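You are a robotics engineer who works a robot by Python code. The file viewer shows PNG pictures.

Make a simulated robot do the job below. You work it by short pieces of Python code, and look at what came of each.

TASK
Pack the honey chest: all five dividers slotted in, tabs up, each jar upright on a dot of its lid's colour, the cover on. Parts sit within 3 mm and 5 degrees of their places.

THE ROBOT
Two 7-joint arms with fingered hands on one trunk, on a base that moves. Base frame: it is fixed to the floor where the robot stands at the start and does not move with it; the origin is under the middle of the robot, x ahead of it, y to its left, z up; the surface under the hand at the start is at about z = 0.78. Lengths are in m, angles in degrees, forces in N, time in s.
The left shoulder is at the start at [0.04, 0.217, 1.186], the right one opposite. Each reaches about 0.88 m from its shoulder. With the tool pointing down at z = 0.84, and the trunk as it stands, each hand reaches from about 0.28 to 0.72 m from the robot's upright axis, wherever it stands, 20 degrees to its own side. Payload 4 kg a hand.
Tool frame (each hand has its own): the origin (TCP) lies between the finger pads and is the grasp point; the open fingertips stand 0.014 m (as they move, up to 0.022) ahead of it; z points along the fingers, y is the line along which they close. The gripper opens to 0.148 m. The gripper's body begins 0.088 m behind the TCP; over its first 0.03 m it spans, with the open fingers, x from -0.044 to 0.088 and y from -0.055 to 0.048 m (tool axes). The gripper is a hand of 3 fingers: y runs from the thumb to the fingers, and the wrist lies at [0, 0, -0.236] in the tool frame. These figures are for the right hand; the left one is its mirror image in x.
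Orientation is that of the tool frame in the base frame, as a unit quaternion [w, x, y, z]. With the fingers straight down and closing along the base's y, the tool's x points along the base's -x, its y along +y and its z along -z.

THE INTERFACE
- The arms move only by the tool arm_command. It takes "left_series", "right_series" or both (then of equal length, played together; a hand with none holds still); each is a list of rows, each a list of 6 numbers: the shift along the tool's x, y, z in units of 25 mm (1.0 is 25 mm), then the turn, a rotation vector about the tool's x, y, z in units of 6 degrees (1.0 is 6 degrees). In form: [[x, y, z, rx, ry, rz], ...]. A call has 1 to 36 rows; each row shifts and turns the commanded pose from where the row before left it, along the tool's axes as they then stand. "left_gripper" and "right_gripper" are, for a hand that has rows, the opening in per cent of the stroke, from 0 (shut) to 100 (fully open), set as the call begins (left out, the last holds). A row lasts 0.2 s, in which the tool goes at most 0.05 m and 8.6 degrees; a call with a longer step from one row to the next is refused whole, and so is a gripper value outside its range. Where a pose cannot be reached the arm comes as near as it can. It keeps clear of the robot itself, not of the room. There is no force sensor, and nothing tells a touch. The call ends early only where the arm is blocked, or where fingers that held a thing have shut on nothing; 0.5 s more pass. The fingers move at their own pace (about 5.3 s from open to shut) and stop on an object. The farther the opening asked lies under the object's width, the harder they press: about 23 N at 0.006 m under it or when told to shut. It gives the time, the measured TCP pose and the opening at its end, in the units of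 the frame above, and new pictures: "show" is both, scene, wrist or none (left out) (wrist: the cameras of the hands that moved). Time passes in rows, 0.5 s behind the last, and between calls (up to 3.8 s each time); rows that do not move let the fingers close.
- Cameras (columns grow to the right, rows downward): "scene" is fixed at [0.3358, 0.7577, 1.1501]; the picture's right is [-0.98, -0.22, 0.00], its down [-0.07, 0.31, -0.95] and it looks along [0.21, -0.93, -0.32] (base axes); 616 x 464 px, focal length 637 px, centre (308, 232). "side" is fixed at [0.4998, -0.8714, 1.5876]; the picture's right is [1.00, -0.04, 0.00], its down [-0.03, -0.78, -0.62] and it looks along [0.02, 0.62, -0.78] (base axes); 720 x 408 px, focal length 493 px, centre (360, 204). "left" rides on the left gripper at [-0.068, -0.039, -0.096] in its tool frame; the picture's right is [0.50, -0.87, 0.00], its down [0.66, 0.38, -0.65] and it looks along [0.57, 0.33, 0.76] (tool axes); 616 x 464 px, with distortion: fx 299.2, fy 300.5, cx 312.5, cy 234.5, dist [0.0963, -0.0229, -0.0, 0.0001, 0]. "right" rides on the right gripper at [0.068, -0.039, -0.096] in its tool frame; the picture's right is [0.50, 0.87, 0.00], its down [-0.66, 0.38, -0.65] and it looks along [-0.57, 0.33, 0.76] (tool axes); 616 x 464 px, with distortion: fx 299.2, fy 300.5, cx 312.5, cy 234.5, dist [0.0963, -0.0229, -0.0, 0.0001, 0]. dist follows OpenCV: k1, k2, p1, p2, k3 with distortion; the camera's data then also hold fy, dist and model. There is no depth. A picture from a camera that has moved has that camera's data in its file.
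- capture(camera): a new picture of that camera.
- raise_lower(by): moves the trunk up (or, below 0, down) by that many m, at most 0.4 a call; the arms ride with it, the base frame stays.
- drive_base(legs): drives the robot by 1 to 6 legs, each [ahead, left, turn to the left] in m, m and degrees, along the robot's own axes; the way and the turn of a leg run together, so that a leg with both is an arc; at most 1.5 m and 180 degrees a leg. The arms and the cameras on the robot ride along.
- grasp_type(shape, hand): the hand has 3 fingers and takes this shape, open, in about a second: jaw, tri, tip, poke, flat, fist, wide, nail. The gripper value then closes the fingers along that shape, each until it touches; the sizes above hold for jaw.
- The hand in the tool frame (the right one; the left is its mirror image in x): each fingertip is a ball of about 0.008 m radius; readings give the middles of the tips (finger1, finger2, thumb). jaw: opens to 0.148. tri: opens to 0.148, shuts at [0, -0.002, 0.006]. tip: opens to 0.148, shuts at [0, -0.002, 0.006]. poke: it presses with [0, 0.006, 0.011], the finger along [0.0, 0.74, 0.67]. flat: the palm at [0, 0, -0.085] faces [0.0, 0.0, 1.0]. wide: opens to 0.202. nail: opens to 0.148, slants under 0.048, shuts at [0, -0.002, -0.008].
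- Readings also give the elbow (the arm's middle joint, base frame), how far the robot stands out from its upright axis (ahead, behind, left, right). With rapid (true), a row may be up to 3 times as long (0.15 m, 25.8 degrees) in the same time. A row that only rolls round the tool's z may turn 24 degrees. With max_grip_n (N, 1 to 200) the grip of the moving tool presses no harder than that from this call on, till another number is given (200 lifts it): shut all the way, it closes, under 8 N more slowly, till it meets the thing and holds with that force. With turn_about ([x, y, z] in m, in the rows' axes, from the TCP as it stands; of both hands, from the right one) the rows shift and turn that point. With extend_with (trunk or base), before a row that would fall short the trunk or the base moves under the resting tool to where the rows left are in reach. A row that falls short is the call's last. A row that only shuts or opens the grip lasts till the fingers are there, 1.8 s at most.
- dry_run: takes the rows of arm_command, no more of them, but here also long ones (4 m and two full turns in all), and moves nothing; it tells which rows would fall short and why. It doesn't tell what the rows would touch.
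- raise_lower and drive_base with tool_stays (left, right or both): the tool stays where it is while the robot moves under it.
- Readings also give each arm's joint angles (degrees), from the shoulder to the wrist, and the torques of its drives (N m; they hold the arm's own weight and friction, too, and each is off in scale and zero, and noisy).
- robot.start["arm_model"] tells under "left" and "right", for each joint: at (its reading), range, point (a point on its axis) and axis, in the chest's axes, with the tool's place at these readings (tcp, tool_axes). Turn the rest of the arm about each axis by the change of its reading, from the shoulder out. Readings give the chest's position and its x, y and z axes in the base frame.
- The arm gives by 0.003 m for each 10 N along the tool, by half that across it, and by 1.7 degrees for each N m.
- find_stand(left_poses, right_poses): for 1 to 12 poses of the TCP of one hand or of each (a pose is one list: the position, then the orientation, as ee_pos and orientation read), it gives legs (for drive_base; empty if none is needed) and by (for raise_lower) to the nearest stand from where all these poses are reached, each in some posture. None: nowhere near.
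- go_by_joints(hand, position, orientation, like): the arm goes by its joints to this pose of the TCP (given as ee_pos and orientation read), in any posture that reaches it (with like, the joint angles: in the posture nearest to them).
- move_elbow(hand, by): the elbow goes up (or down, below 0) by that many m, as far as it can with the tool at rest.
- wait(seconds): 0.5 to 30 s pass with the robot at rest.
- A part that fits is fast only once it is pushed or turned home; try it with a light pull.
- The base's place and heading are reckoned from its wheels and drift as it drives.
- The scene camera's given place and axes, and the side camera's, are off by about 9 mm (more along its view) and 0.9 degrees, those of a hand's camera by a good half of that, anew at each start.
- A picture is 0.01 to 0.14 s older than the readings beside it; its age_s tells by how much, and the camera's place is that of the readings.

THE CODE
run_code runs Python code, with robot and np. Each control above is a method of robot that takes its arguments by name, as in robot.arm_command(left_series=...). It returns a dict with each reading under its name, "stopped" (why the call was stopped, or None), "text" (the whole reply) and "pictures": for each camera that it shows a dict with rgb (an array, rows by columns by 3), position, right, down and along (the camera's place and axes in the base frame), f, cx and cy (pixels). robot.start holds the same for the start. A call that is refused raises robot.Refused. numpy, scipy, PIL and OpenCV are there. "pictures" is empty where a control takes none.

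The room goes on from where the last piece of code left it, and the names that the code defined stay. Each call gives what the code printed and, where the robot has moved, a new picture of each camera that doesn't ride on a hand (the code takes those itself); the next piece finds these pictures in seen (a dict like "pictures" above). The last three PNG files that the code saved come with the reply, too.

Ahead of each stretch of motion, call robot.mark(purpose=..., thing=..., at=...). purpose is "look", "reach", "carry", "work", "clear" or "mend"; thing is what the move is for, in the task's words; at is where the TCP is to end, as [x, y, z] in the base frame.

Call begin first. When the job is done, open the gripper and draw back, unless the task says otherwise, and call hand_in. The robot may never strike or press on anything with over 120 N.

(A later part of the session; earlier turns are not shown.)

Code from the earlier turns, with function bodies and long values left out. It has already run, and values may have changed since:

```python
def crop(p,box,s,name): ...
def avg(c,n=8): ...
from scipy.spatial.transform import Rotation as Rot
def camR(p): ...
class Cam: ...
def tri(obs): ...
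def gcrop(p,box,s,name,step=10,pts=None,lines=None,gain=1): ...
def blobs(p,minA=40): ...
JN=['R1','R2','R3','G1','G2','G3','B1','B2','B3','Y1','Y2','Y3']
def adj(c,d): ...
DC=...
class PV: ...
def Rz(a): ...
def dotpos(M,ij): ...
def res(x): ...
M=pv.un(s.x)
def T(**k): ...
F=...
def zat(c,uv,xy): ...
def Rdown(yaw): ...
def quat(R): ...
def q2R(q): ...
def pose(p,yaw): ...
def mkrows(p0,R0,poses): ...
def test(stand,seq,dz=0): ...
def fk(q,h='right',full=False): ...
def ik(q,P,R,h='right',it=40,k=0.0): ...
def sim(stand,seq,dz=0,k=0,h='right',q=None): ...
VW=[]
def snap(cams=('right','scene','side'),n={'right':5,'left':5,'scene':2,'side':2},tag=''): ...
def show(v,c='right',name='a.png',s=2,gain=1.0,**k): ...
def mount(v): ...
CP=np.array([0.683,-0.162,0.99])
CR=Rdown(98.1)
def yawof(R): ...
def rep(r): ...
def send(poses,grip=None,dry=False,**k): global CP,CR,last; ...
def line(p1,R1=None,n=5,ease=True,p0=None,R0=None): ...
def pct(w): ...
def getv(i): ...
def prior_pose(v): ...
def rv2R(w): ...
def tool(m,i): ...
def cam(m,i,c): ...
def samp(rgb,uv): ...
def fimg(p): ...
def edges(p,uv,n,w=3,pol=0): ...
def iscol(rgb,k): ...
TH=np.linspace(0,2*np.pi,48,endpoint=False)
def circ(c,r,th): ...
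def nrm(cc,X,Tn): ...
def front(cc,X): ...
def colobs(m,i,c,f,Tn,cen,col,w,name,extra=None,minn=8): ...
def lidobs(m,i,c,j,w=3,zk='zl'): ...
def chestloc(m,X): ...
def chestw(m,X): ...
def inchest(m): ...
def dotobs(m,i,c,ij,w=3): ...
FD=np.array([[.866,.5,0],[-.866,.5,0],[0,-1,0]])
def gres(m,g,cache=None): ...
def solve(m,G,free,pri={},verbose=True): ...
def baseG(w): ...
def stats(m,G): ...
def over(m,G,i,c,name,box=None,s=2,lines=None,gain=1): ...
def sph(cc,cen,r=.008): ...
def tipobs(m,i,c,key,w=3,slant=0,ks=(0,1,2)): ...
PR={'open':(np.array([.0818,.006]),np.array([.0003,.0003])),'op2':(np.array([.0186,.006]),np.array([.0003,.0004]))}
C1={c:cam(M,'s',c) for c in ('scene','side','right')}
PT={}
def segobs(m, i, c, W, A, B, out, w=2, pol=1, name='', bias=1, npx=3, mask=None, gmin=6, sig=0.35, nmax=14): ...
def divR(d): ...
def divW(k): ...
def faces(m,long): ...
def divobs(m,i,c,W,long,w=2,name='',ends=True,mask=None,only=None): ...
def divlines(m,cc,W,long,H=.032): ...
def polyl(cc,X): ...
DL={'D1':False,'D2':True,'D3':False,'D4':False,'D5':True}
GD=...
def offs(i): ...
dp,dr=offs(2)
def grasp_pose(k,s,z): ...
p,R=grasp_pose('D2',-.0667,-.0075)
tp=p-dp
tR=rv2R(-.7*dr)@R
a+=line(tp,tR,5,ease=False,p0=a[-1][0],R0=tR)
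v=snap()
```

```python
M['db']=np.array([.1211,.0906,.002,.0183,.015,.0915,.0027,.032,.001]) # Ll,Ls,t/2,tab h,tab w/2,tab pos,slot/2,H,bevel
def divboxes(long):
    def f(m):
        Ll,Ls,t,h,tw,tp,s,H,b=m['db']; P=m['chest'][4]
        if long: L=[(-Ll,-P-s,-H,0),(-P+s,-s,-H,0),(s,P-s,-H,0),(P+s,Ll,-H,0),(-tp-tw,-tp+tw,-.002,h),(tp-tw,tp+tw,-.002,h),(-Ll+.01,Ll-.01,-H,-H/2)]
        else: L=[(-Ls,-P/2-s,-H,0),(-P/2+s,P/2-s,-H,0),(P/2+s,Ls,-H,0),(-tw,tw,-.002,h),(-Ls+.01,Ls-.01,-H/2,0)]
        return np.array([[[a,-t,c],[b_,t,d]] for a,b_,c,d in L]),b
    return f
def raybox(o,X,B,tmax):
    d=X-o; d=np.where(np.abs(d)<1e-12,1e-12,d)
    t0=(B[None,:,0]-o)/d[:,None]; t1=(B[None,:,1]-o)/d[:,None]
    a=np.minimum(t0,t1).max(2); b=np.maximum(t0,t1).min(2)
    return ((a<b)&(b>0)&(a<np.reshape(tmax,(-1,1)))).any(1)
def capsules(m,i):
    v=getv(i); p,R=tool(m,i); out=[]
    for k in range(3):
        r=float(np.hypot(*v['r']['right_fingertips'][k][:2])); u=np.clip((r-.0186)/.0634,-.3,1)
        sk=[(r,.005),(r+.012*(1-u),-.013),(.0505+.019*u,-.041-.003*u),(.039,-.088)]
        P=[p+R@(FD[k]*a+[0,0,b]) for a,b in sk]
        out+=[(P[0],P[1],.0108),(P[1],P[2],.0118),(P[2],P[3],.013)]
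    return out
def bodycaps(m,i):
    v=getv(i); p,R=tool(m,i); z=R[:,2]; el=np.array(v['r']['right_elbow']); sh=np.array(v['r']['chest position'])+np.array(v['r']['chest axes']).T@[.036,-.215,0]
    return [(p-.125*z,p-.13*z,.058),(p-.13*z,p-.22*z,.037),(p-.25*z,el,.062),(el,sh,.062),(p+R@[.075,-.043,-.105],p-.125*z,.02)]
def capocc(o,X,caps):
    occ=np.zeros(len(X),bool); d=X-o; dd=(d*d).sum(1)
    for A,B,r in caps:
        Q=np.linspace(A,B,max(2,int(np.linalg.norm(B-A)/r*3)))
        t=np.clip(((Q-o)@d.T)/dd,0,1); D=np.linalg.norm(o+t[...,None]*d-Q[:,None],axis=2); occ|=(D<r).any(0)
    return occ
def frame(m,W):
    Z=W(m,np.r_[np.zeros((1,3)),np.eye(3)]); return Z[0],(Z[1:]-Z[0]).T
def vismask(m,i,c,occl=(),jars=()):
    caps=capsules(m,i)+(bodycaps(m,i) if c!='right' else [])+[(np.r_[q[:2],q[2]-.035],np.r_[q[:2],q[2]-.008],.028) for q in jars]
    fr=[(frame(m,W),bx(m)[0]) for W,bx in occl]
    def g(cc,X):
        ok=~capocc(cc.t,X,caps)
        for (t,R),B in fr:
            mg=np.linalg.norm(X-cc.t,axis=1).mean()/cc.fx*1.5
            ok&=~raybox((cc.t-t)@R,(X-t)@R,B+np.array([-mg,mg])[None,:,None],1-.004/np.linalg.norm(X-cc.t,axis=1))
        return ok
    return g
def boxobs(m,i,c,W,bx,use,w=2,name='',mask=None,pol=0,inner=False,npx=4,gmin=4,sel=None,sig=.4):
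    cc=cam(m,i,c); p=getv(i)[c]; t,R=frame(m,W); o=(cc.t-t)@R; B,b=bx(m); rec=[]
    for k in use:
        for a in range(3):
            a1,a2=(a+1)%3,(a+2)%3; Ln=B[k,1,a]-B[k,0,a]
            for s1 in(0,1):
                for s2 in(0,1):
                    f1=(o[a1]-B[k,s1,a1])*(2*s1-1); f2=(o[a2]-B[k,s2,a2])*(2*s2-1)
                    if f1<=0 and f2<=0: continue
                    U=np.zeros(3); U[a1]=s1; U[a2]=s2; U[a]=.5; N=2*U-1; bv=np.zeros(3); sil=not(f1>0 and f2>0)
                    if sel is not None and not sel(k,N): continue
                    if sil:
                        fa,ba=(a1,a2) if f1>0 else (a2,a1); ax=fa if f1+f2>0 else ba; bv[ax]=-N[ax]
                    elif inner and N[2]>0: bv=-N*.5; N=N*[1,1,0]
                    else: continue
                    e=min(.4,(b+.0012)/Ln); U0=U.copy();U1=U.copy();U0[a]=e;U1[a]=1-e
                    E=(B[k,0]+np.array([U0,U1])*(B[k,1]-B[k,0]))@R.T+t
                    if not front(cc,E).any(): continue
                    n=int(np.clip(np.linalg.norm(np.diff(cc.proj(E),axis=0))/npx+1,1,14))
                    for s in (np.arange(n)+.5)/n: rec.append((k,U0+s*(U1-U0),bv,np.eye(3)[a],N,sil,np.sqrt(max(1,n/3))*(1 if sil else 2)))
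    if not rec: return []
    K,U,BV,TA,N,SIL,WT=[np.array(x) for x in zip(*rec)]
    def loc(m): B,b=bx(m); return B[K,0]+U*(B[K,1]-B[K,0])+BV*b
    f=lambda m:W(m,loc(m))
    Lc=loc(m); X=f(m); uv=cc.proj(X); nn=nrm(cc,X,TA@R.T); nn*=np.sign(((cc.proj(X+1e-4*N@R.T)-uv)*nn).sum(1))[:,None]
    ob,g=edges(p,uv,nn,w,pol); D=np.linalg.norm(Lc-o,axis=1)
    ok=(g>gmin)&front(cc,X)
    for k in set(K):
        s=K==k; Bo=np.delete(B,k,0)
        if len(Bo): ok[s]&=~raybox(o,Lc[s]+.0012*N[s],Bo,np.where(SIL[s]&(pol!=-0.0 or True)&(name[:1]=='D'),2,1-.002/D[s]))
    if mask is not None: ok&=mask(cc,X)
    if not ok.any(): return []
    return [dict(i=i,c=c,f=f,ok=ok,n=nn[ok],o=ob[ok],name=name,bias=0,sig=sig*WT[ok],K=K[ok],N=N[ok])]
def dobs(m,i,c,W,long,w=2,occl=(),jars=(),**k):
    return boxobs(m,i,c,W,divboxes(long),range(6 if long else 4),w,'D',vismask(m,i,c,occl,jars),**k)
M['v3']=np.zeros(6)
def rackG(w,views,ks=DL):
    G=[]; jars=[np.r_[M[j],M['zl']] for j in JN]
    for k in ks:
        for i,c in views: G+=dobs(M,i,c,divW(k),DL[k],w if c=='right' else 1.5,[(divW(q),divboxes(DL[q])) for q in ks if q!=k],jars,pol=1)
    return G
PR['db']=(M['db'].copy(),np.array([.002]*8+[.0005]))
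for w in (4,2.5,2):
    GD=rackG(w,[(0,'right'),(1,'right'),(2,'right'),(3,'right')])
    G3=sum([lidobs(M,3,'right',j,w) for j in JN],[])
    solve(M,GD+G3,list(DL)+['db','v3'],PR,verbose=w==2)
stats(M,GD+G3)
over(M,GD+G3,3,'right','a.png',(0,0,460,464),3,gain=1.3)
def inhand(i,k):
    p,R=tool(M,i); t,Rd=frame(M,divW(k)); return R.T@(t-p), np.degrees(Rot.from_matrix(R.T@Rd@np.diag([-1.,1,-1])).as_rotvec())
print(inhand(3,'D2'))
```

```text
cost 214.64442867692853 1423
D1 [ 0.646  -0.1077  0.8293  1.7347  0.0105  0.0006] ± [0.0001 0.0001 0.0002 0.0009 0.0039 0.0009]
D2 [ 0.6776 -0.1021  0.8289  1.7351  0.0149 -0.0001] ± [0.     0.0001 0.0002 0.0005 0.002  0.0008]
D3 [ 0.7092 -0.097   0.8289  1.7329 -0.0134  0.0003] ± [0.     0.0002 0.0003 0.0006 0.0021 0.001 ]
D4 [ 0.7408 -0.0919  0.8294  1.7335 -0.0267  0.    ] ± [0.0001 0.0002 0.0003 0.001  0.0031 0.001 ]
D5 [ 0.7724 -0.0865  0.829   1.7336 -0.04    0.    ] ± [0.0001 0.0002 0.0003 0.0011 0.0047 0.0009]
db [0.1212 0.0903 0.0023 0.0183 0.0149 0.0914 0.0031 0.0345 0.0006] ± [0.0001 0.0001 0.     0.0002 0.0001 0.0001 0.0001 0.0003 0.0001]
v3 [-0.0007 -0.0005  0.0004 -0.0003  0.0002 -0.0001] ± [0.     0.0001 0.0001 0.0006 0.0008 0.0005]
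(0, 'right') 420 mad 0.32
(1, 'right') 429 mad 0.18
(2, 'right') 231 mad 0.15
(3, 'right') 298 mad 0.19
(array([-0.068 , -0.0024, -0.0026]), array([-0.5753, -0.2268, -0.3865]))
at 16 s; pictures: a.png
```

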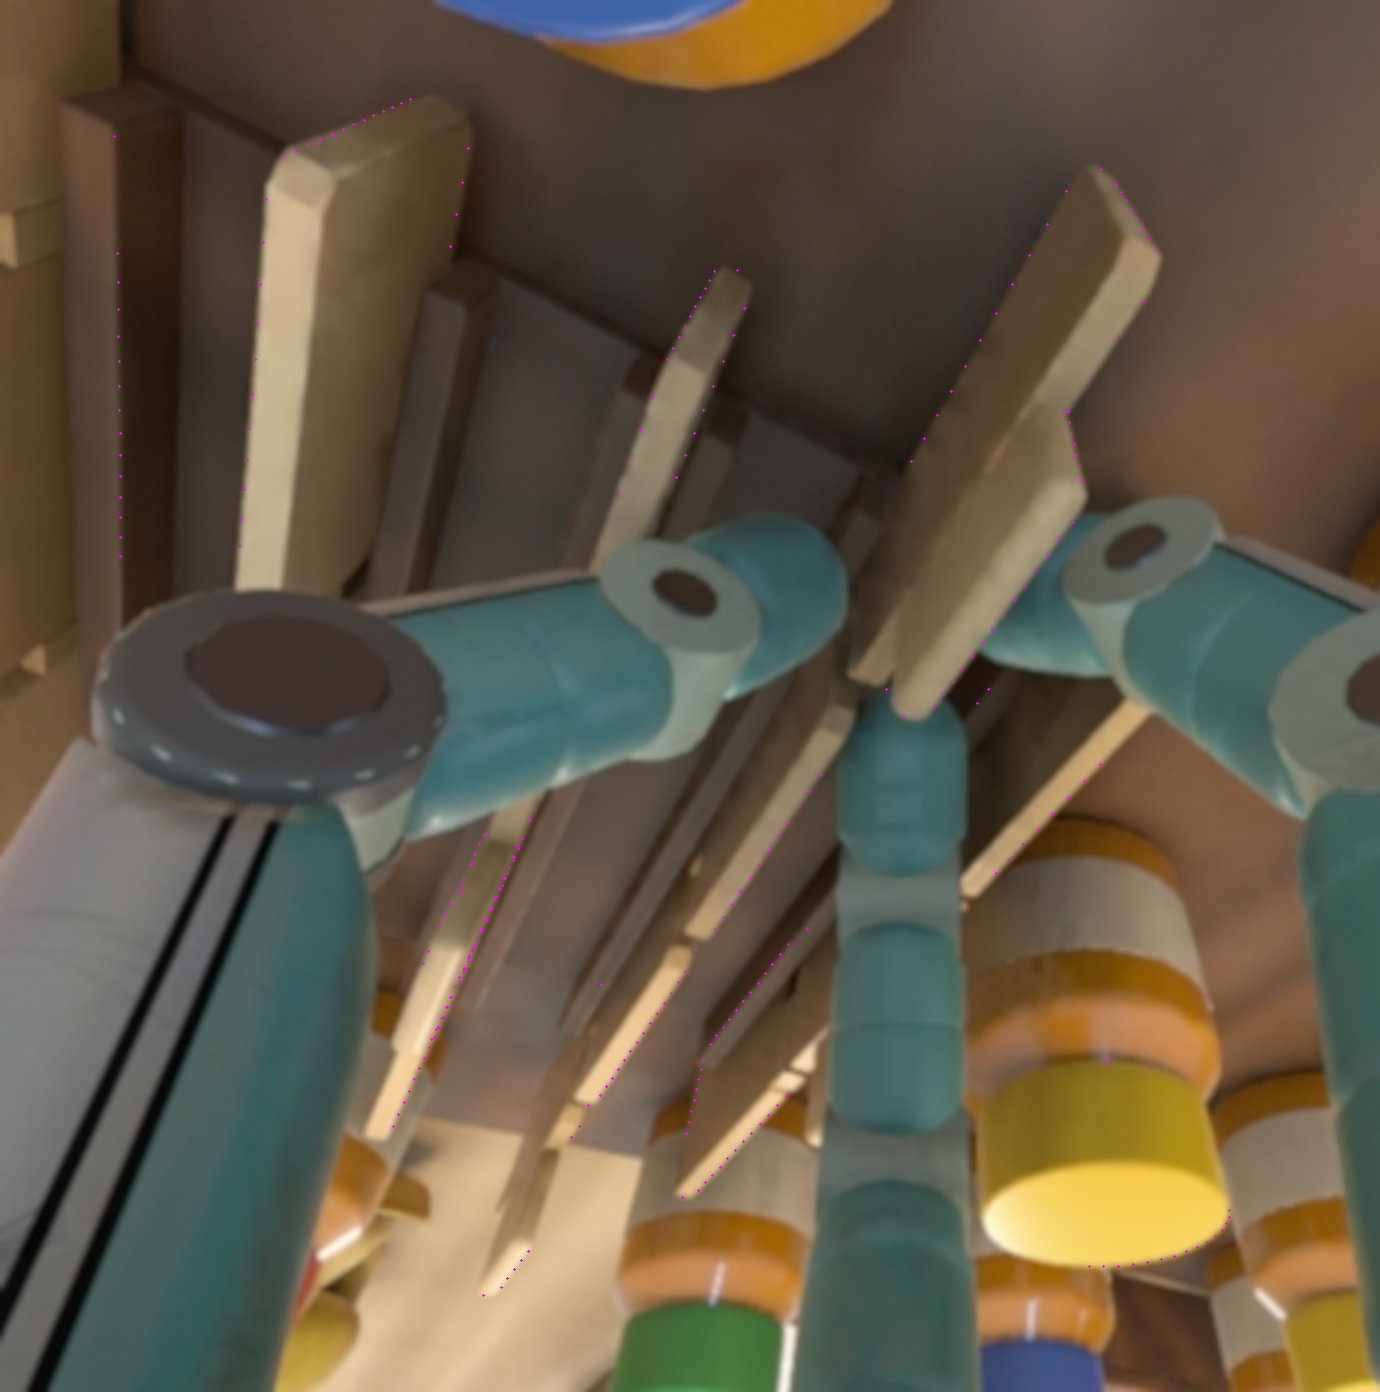

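```python
r=send([(CP,CR)]*3,grip=0,max_grip_n=12)
v=snap(('right',)); gcrop(v['right'],(130,30,430,450),3,'a.png',step=0,gain=1.3)
```

```text
t 17.8 stop None pos [ 0.6874 -0.1696  0.8263] err mm [ 0.7 -0.7 -0.5] rot err [-0.08  0.07 -0.34] w 0.0041
  tips [[0.0056, 0.0044, 0.0048], [-0.0049, 0.0042, 0.0055], [-0.0009, -0.0108, 0.0057]] q [67.7, 75.5, -84.0, 90.0, -121.9, 88.7, 28.9] tau [10.43, 5.2, 6.36, 1.25, 0.02, -0.01, 0.03] chest z 1.1842
view 4
at 18 s; pictures: scene, side, a.png
```

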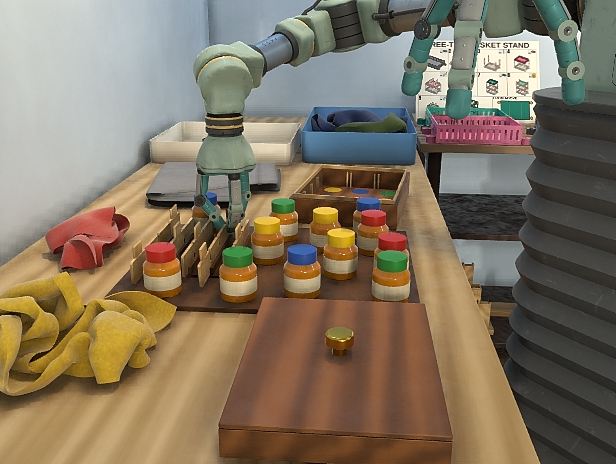

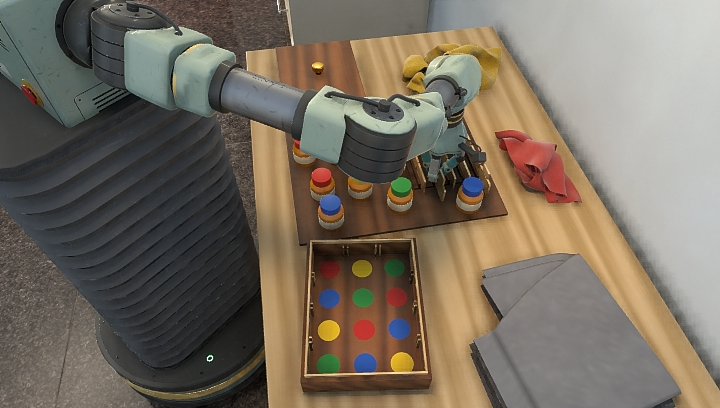

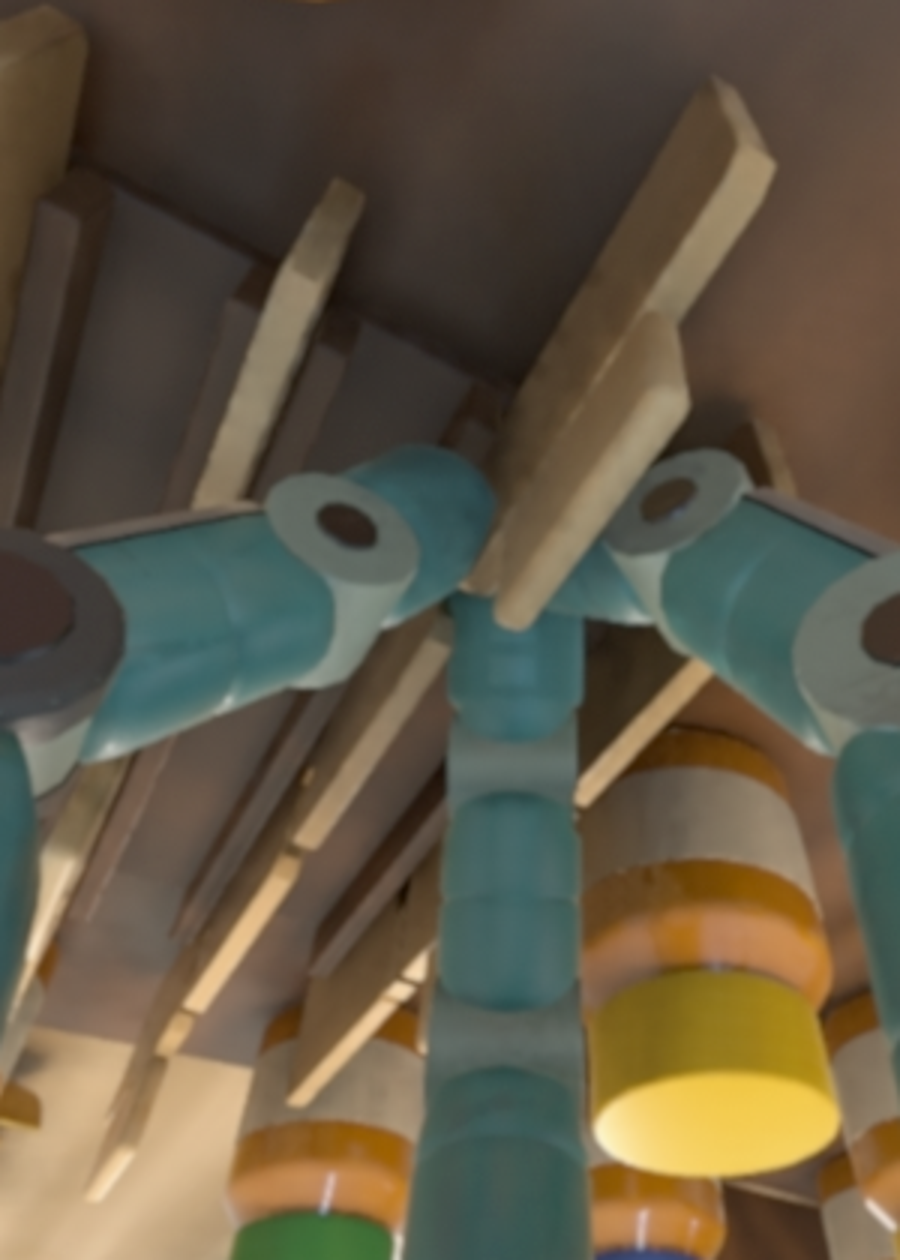

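```python
robot.mark(purpose='carry',thing='long divider',at=[0.556,-0.534,0.821])
r=send(line(CP+[0,0,.08],n=8))
v=snap(); show(v,gain=1.2); gcrop(v['scene'],(160,110,290,290),7,'b.png')
```

```text
t 20.0 stop None pos [ 0.6862 -0.1693  0.9058] err mm [-0.5 -0.4 -1. ] rot err [-0.01  0.16  0.14] w 0.0041
  tips [[0.0069, 0.0041, 0.0039], [-0.0049, 0.0042, 0.0055], [-0.0009, -0.0108, 0.0057]] q [82.3, 78.1, -87.7, 94.0, -124.0, 102.3, 23.5] tau [10.87, 1.83, 6.54, 1.33, 0.02, 0.03, 0.02] chest z 1.1835
view 5
at 20 s; pictures: scene, side, a.png, b.png
```

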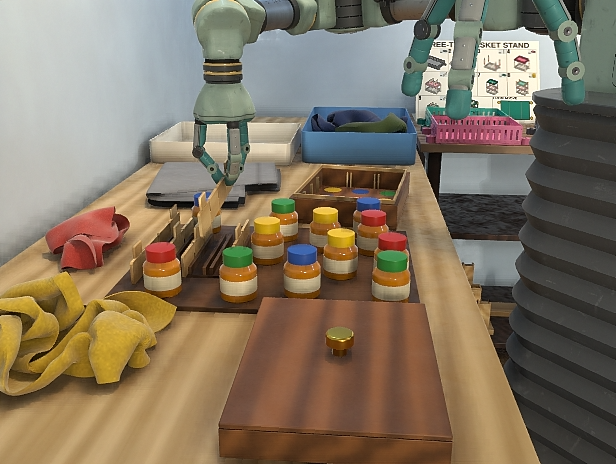

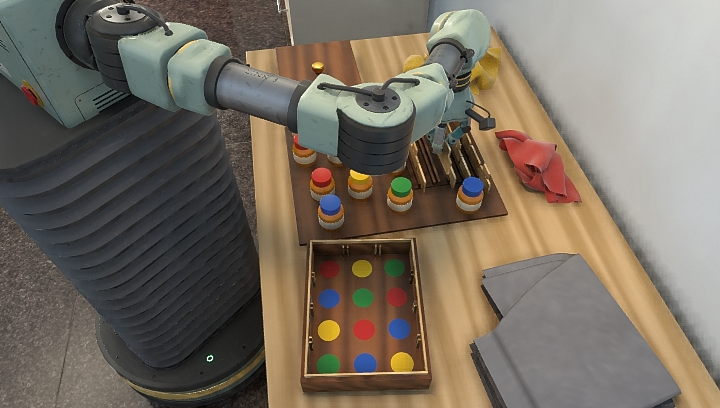

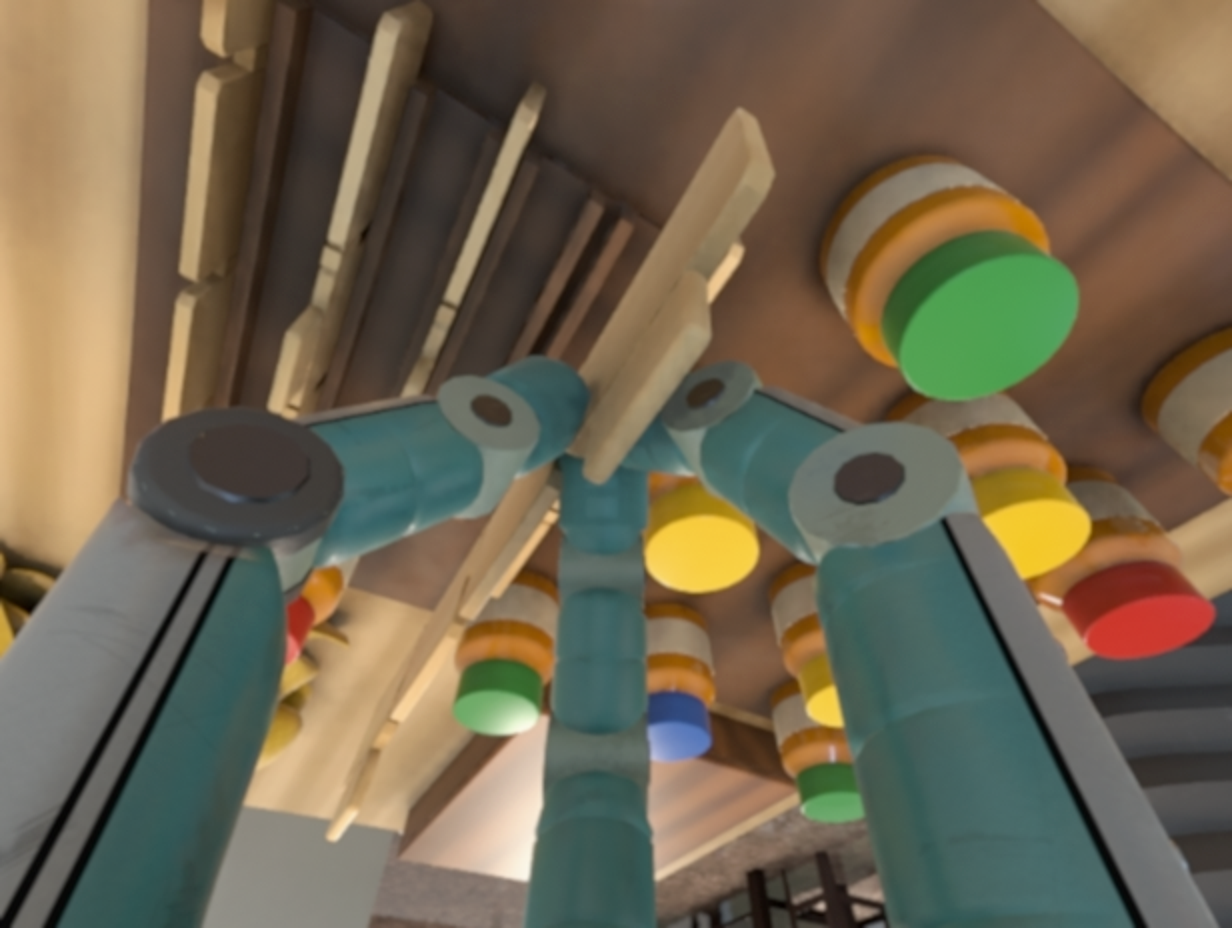

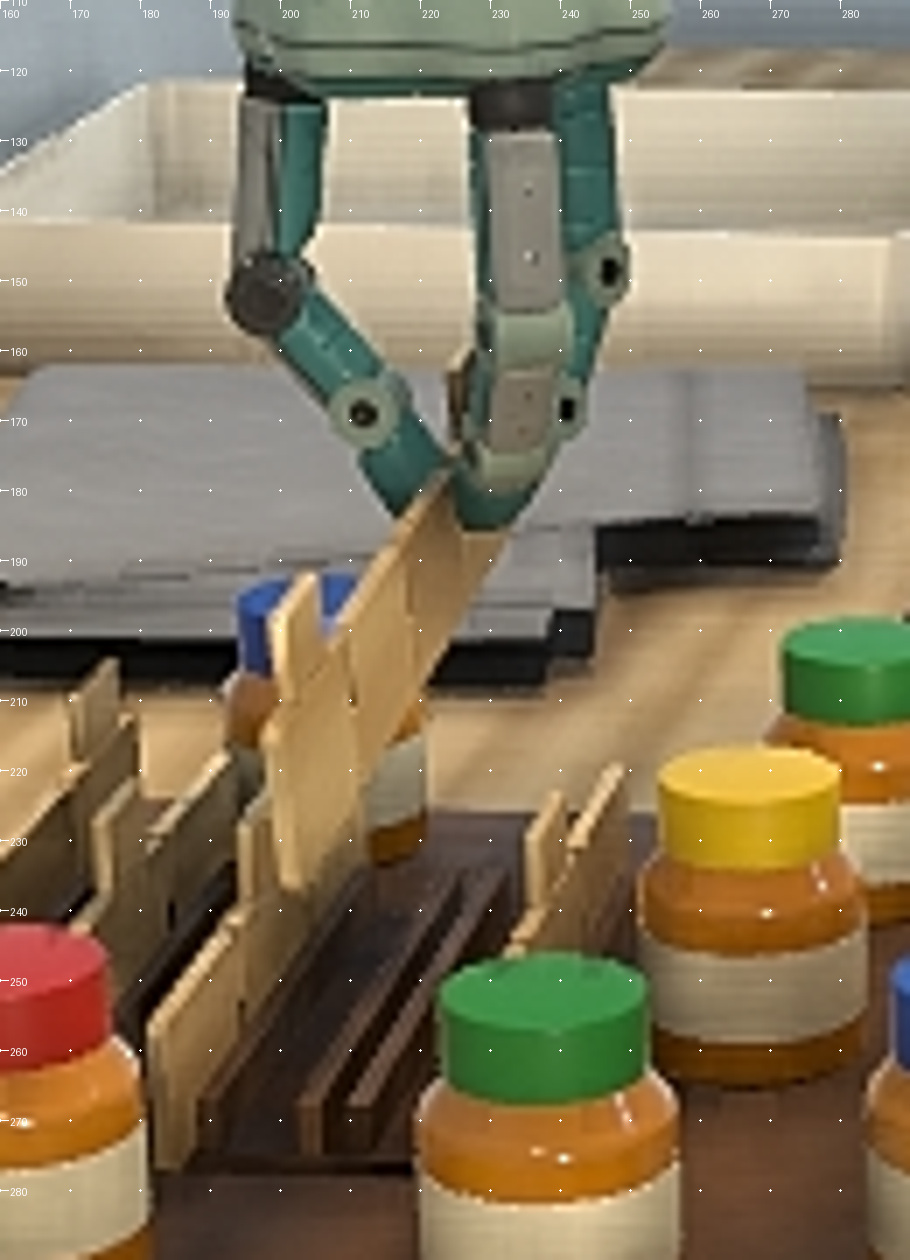

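```python
FL=np.diag([-1.,1,-1])
def handW(i,key,s):
    def W(m,X):
        p,R=tool(m,i); h=m[key]; return ((X-[s,0,0])@(rv2R(h[3:])@FL).T+h[:3])@R.T+p
    return W
rail=lambda m:(np.array([[[-.072,-.0075,-.034],[.072,.0075,-.019]]]),0)
def rackG(w,views,ks=DL):
    G=[]; jars=[np.r_[M[j],M['zl']] for j in JN]
    for k in ks:
        for i,c in views: G+=dobs(M,i,c,divW(k),DL[k],w if c=='right' else 1.5,[(divW(q),divboxes(DL[q])) for q in ks if q!=k]+[(divW(q),rail) for q in DL],jars,pol=1)
    return G
M['db'][7]=.032; M['db'][8]=.001
for k in DL: M[k][4]=0
for w in (4,2.5,2):
    GD=rackG(w,[(0,'right'),(1,'right'),(2,'right'),(3,'right'),('s','scene')])
    G3=sum([lidobs(M,3,'right',j,w) for j in JN],[])
    solve(M,GD+G3,list(DL)+['db','v3'],PR,verbose=w==2)
stats(M,GD+G3)
M['v5']=np.zeros(6)
for w in (4,2):
    G5=sum([lidobs(M,5,'right',j,w) for j in JN],[])+rackG(w,[(5,'right')],['D3','D4','D5'])
    solve(M,G5,['v5'],PR,verbose=w==2)
def ptobs(i,c,W,pairs,sig=1):
    L=np.repeat(np.array([a for a,b in pairs],float),2,0); o=np.repeat(np.array([b for a,b in pairs],float),2,0); n=np.tile(np.eye(2),(len(pairs),1))
    return [dict(i=i,c=c,f=lambda m:W(m,L),ok=np.ones(len(L),bool),n=n,o=o,name='pts',bias=0,sig=sig,c0=30)]
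M['h5']=np.array([-.001,-.003,-.002,0,0,0]); W5=handW(5,'h5',-.0667)
g=ptobs(5,'right',W5,[((.106,0,.018),(166.5,419)),((-.121,0,-.032),(372,55)),((-.077,0,.018),(297,240))])+ptobs(5,'scene',W5,[((.121,0,-.032),(201.5,237)),((.077,0,.018),(204.2,191.8))])
solve(M,g,['h5'],{'h5':(M['h5'].copy(),np.array([.001,.001,.001,.05,.1,.05]))})
for w in (4,2.5,2):
    GH=dobs(M,5,'right',W5,True,w)+dobs(M,5,'scene',W5,True,1.5)
    solve(M,GH,['h5'],verbose=w==2)
print(np.degrees(M['h5'][3:])); stats(M,GH)
over(M,GH+G5,5,'right','a.png',(130,30,430,450),3)
over(M,GH,5,'scene','b.png',(160,150,260,250),9)
print(W5(M,np.array([[-.121,0,-.032],[.121,0,-.032]])))
```

```text
cost 154.18741496129917 1240
D1 [ 0.646  -0.1076  0.8294  1.7351  0.0055  0.0007] ± [0.0001 0.0001 0.0002 0.0009 0.0043 0.0009]
D2 [ 0.6777 -0.1022  0.8294  1.7352  0.0089 -0.0005] ± [0.     0.0001 0.0002 0.0004 0.002  0.0008]
D3 [ 0.7092 -0.0972  0.8298  1.7329 -0.0117  0.0004] ± [0.     0.0001 0.0002 0.0007 0.0027 0.001 ]
D4 [ 0.7406 -0.0922  0.8298  1.7343 -0.011  -0.    ] ± [0.0001 0.0002 0.0002 0.0011 0.0033 0.001 ]
D5 [ 0.7722 -0.0867  0.8294  1.7339 -0.0077 -0.0004] ± [0.0001 0.0001 0.0002 0.0009 0.0048 0.0009]
db [0.1211 0.0904 0.0023 0.0178 0.0149 0.0913 0.0031 0.0337 0.0007] ± [0.0001 0.0001 0.     0.0001 0.0001 0.0001 0.0001 0.0003 0.0001]
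v3 [-0.0008 -0.0005  0.0004 -0.0002 -0.0002  0.0003] ± [0.     0.0001 0.0001 0.0006 0.0008 0.0005]
(0, 'right') 302 mad 0.17
(1, 'right') 335 mad 0.12
(2, 'right') 212 mad 0.10
(3, 'right') 240 mad 0.18
('s', 'scene') 106 mad 0.19
cost 36.88096744898158 327
v5 [-0.0001  0.0012  0.0007  0.0006 -0.001   0.0002] ± [0.0001 0.0001 0.0001 0.0005 0.0004 0.0004]
cost 1.27828045633228 16
h5 [-0.0009 -0.0034 -0.0029 -0.044   0.0381 -0.0152] ± [0.0002 0.0002 0.0004 0.0095 0.0032 0.003 ]
cost 23.72942326739607 176
h5 [-0.0008 -0.0036 -0.0039 -0.0718  0.0384 -0.0147] ± [0.0001 0.0001 0.0001 0.0018 0.0012 0.0005]
[-4.1122  2.198  -0.8444]
(5, 'right') 139 mad 0.18
(5, 'scene') 37 mad 0.14
[[ 0.6962 -0.2215  0.8809]
 [ 0.6521  0.0162  0.8715]]
at 20 s; pictures: a.png, b.png
```

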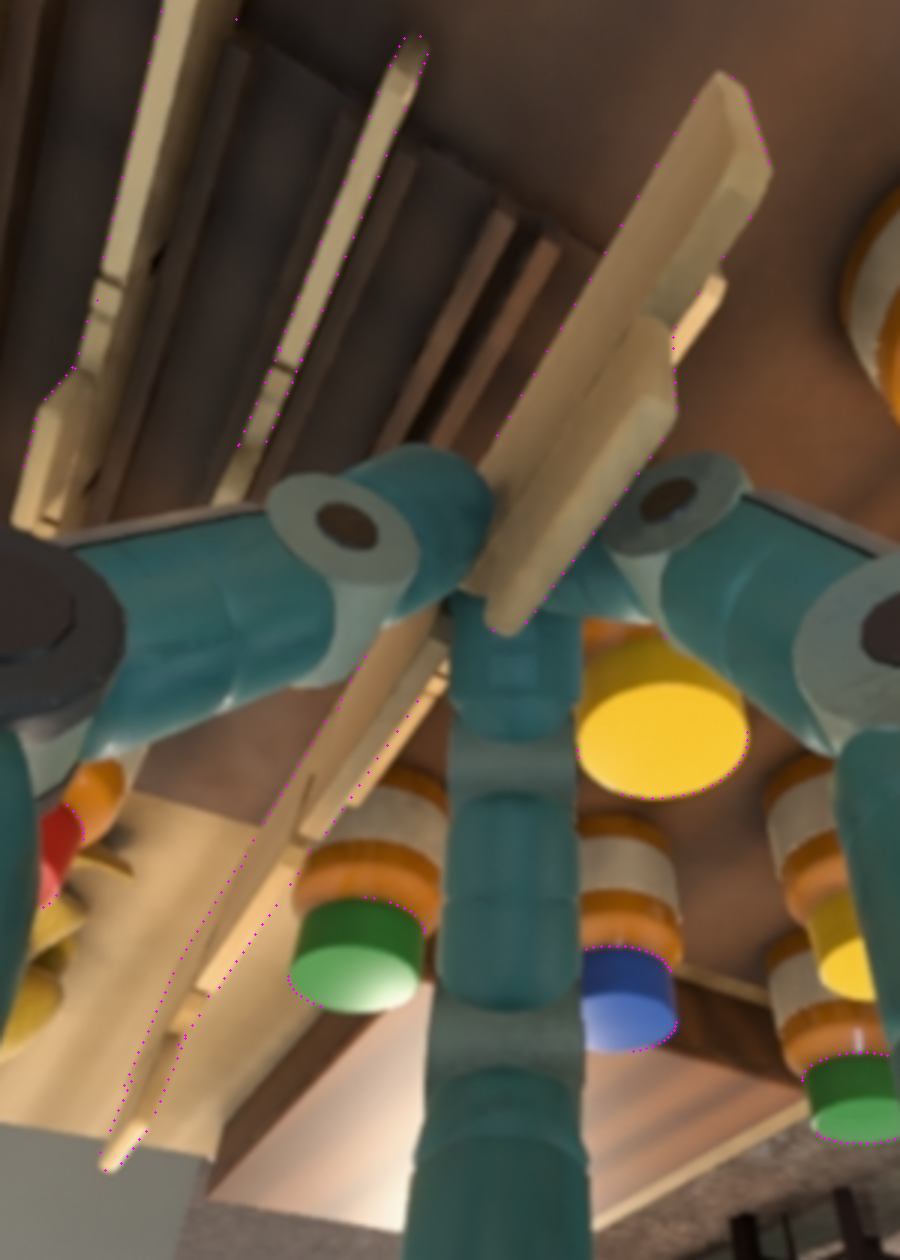

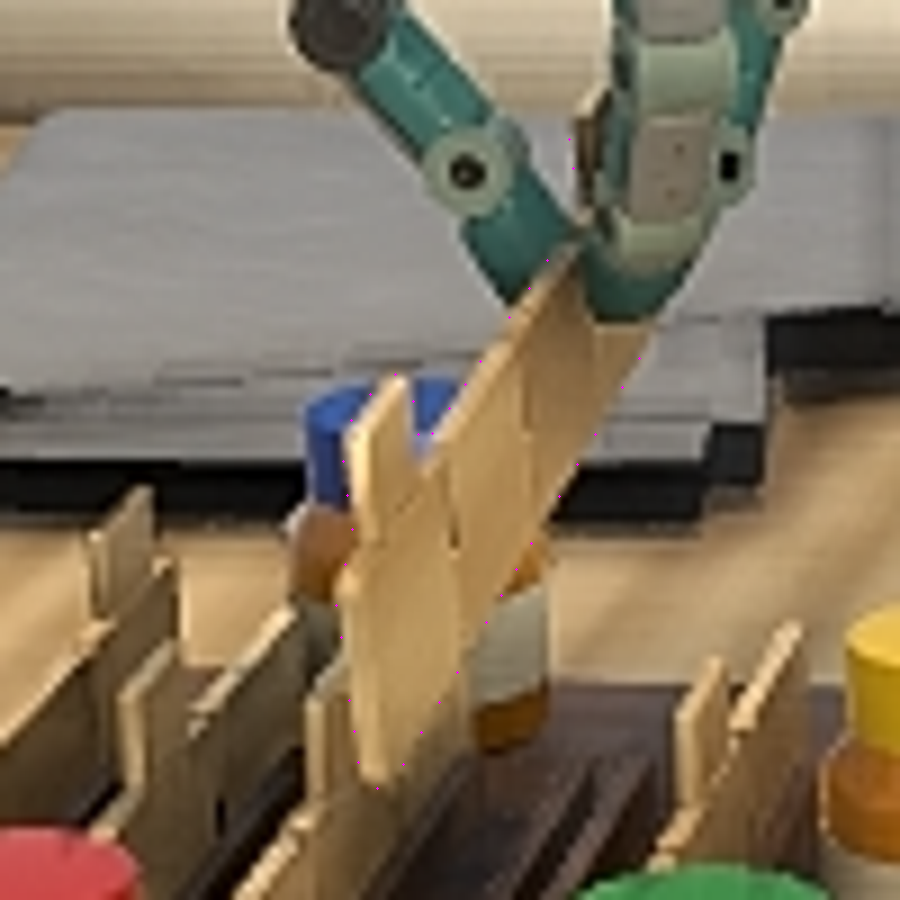

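```python
def tool_for(h,s,t,Rd):
    R=Rd@(rv2R(h[3:])@FL).T; return t+Rd@[s,0,0]-R@h[:3],R
def slot(m,long,k,up):
    P=m['chest'][4]; H=m['db'][7]
    return (chestw(m,[k*P/2,0,H+up]),Rz(m['chest'][3]+np.pi/2)) if long else (chestw(m,[0,k*P,H+up]),Rz(m['chest'][3]))
def path(way,R1=None,vmax=.04,rmax=7,r0=0.,r1=1.,acc=.014,vend=.004,n=None,cut=.02):
    # flowing path through way points with rounded corners
    R1=CR if R1 is None else R1; Pts=[CP]+[np.array(w,float) for w in way]; Q=[Pts[0]]
    for k in range(1,len(Pts)-1):
        a,b,c=Pts[k-1:k+2]; la,lc=np.linalg.norm(a-b),np.linalg.norm(c-b)
        va=abs((a-b)[2])>.7*la; vc=abs((c-b)[2])>.7*lc
        A=b+(a-b)*min(.45,(cut if va else 2*cut)/la); C=b+(c-b)*min(.45,(cut if vc else 2*cut)/lc)
        Q+=[(1-t)**2*A+2*t*(1-t)*b+t*t*C for t in np.linspace(0,1,9)]
    Q=np.array(Q+[Pts[-1]]); L=np.r_[0,np.cumsum(np.linalg.norm(np.diff(Q,axis=0),axis=1))]
    rv=Rot.from_matrix(R1@CR.T).as_rotvec(); ang=np.degrees(np.linalg.norm(rv))
    s=np.linspace(0,L[-1],600); vv=np.minimum(vmax,np.minimum(np.sqrt(.003**2+2*acc*s),np.sqrt(vend**2+2*acc*.6*(L[-1]-s))))
    fr=lambda x:(lambda u:.5*u+.5*u*u*(3-2*u))(np.clip((x/L[-1]-r0)/(r1-r0),0,1))
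    vv=np.minimum(vv,rmax/np.maximum(1e-6,ang*np.gradient(fr(s),s)))
    tt=np.r_[0,np.cumsum(np.diff(s)/(.5*(vv[1:]+vv[:-1])))]; n=max(n or 0,int(np.ceil(tt[-1])))
    ss=np.interp(np.linspace(0,tt[-1],n+1)[1:],tt,s)
    return [(np.array([np.interp(x,L,Q[:,k]) for k in range(3)]),rv2R(fr(x)*rv)@CR) for x in ss]
tp,tR=tool_for(M['h5'],-.0667,*slot(M,True,1,.068)); print(tp,yawof(tR))
a=path([CP+[-.01,-.05,.012],tp+[0,.02,.028],tp],tR,vmax=.032,acc=.008,r1=.6); print(len(a))
r=send(a,dry=True)
if 'every row' in r['text']:
    r=send(a,grip=0,max_grip_n=20)
    v=snap(); show(v,gain=1.2); gcrop(v['scene'],(270,110,430,240),8,'b.png'); gcrop(v['side'],(290,225,445,400),6,'c.png')
```

```text
[ 0.5564 -0.5335  0.8879] 89.76855179379022
17
every row is in reach
right fingertips at the last pose, as now bent (base frame): [[0.553, -0.539, 0.883], [0.553, -0.528, 0.883], [0.568, -0.533, 0.883]]
t 24.3 stop None pos [ 0.5576 -0.5326  0.889 ] err mm [1.2 0.9 1.1] rot err [-0.19  0.13 -0.1 ] w 0.0041
  tips [[0.0049, 0.0042, 0.0047], [-0.0049, 0.0042, 0.0055], [-0.0001, -0.0099, 0.0061]] q [82.4, 131.7, -101.2, 105.3, -111.8, 80.2, -0.6] tau [-7.12, 0.98, 6.46, 0.59, -0.03, -0.11, 0.0] chest z 1.185
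view 6
at 24 s; pictures: scene, side, a.png, b.png, c.png
```

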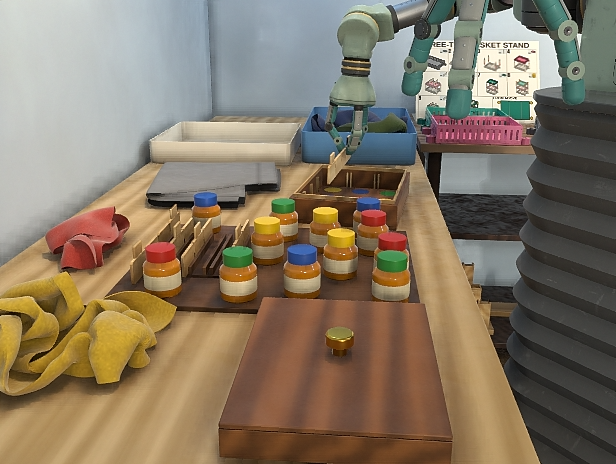

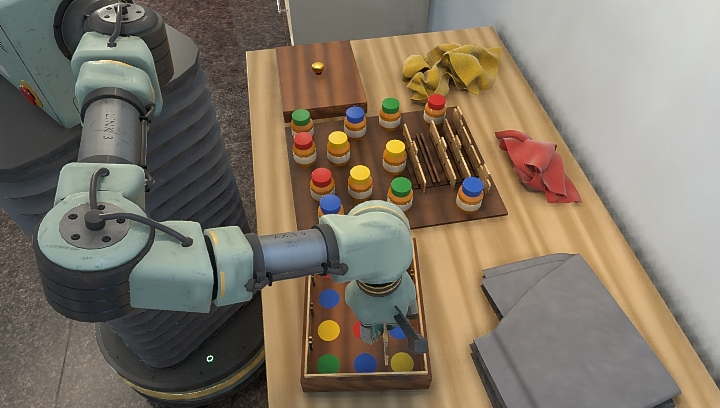

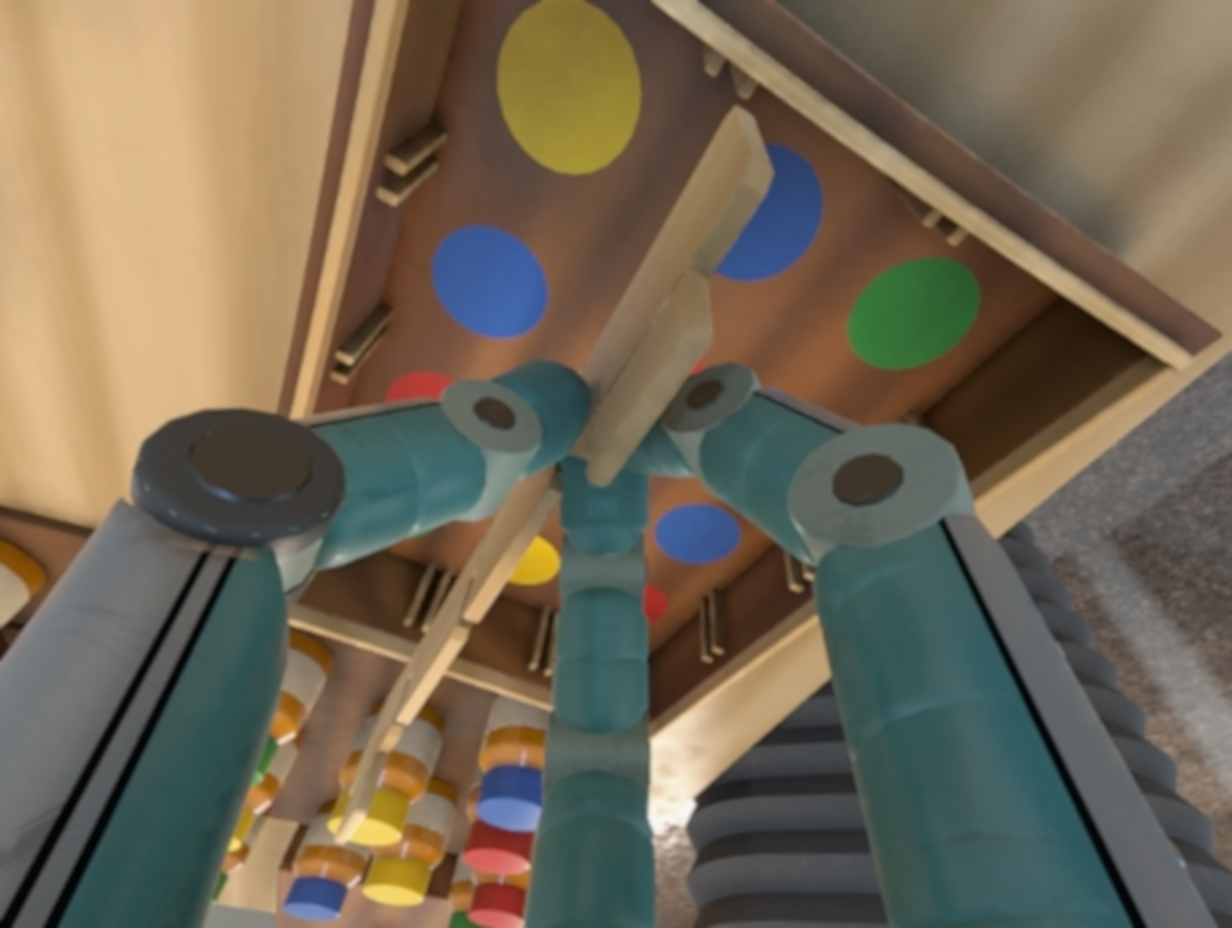

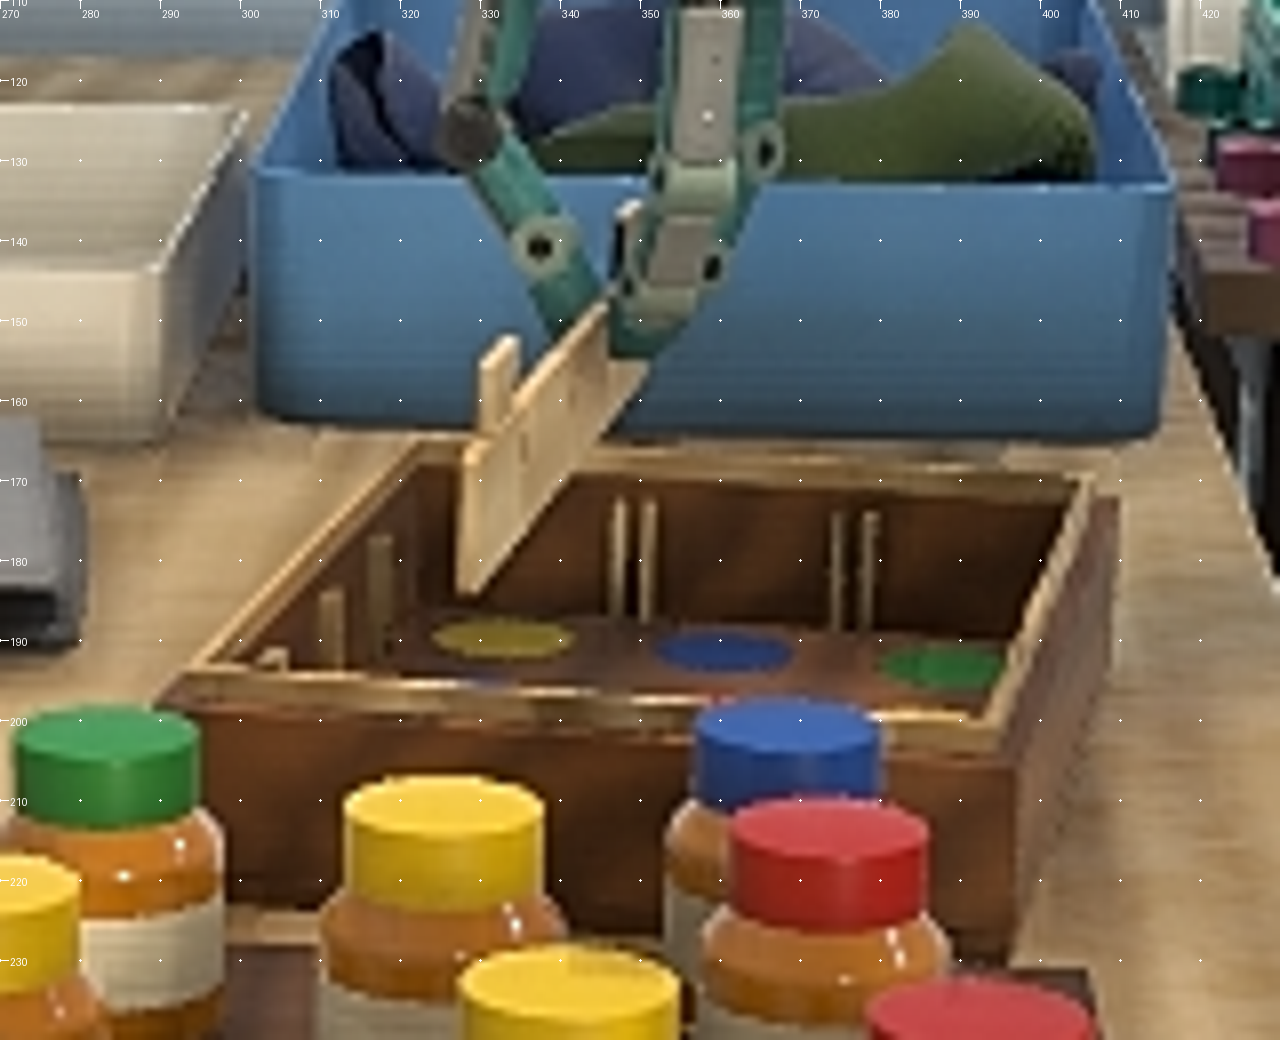

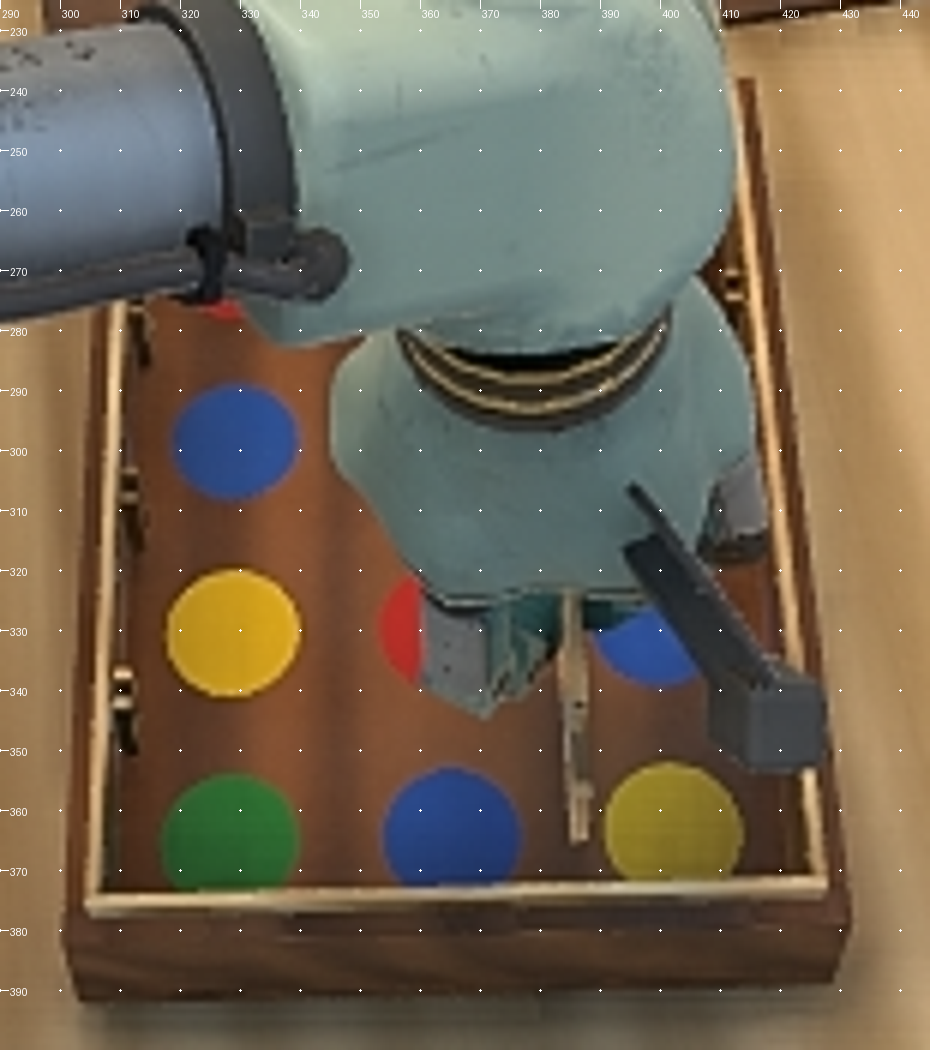

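```python
M['cb']=np.array([.0915,.122,.004,.0475,.039,.0030,.0030,.006,.0343,.0006]) # inner half x,y, lip thick, lip top, wall top, rib gap/2, rib thick, rib depth, rib top, bevel
def chestboxes(m):
    ix,iy,lt,lz,wz,g,rt,rd,rz,b=m['cb']; P=m['chest'][4]; B=[]
    B+=[[[-ix-lt,-iy-lt,wz],[-ix,iy+lt,lz]],[[ix,-iy-lt,wz],[ix+lt,iy+lt,lz]],[[-ix-lt,-iy-lt,wz],[ix+lt,-iy,lz]],[[-ix-lt,iy,wz],[ix+lt,iy+lt,lz]]]
    for x in(-P/2,P/2):
        for y0,y1 in((-iy,-iy+rd),(iy-rd,iy)): B+=[[[x-g-rt,y0,0],[x-g,y1,rz]],[[x+g,y0,0],[x+g+rt,y1,rz]]]
    for y in(-P,0,P):
        for x0,x1 in((-ix,-ix+rd),(ix-rd,ix)): B+=[[[x0,y-g-rt,0],[x1,y-g,rz]],[[x0,y+g,0],[x1,y+g+rt,rz]]]
    o=.009
    B+=[[[-ix-o,-iy-o,-.006],[-ix,iy+o,wz]],[[ix,-iy-o,-.006],[ix+o,iy+o,wz]],[[-ix-o,-iy-o,-.006],[ix+o,-iy,wz]],[[-ix-o,iy,-.006],[ix+o,iy+o,wz]]]
    return np.array(B),b
def boxlines(m,cc,W,bx,use):
    L=[]; B=bx(m)[0]
    for k in use:
        (a,b,c),(d,e,f)=B[k]
        for z in(c,f): L+=polyl(cc,W(m,np.array([[a,b,z],[d,b,z],[d,e,z],[a,e,z],[a,b,z]])))
        for x in(a,d):
            for y in(b,e): L+=polyl(cc,W(m,np.array([[x,y,c],[x,y,f]])))
    return L
def dotsG(m,i,c,w,occl=(),jars=()):
    G=[]; vm=vismask(m,i,c,list(occl)+[(chestw,chestboxes)],jars)
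    for ij in DC:
        f=lambda m,ij=ij:circ(dotpos(m,ij),m['dot'][0],TH)
        G+=colobs(m,i,c,f,circ(0,1,TH+np.pi/2),dotpos(m,ij),DC[ij],w,f'dot{ij}',vm,minn=5)
    return G
M['v6']=np.zeros(6); M['h6']=M['h5'].copy(); W6=handW(6,'h6',-.0667)
for w in (6,3,2):
    G6=dotsG(M,6,'right',w,[(W6,divboxes(True))])
    for g in G6: g['c0']=w/3
    solve(M,G6,['v6'],verbose=w==2)
stats(M,G6)
L=boxlines(M,cam(M,6,'right'),chestw,chestboxes,range(24))
over(M,G6,6,'right','a.png',(140,0,616,380),3,lines=L,gain=1.3)
gcrop(VW[6]['right'],(160,0,500,130),4.5,'b.png',step=0,gain=1.4)
gcrop(VW[6]['right'],(140,250,420,400),5,'c.png',step=0,gain=1.4)
```

```text
cost 11.729438009967472 211
v6 [-0.0009  0.0005  0.0003  0.0004  0.0007  0.0002] ± [0.0001 0.0001 0.0001 0.0008 0.001  0.0005]
(6, 'right') 205 mad 0.12
at 24 s; pictures: a.png, b.png, c.png
```

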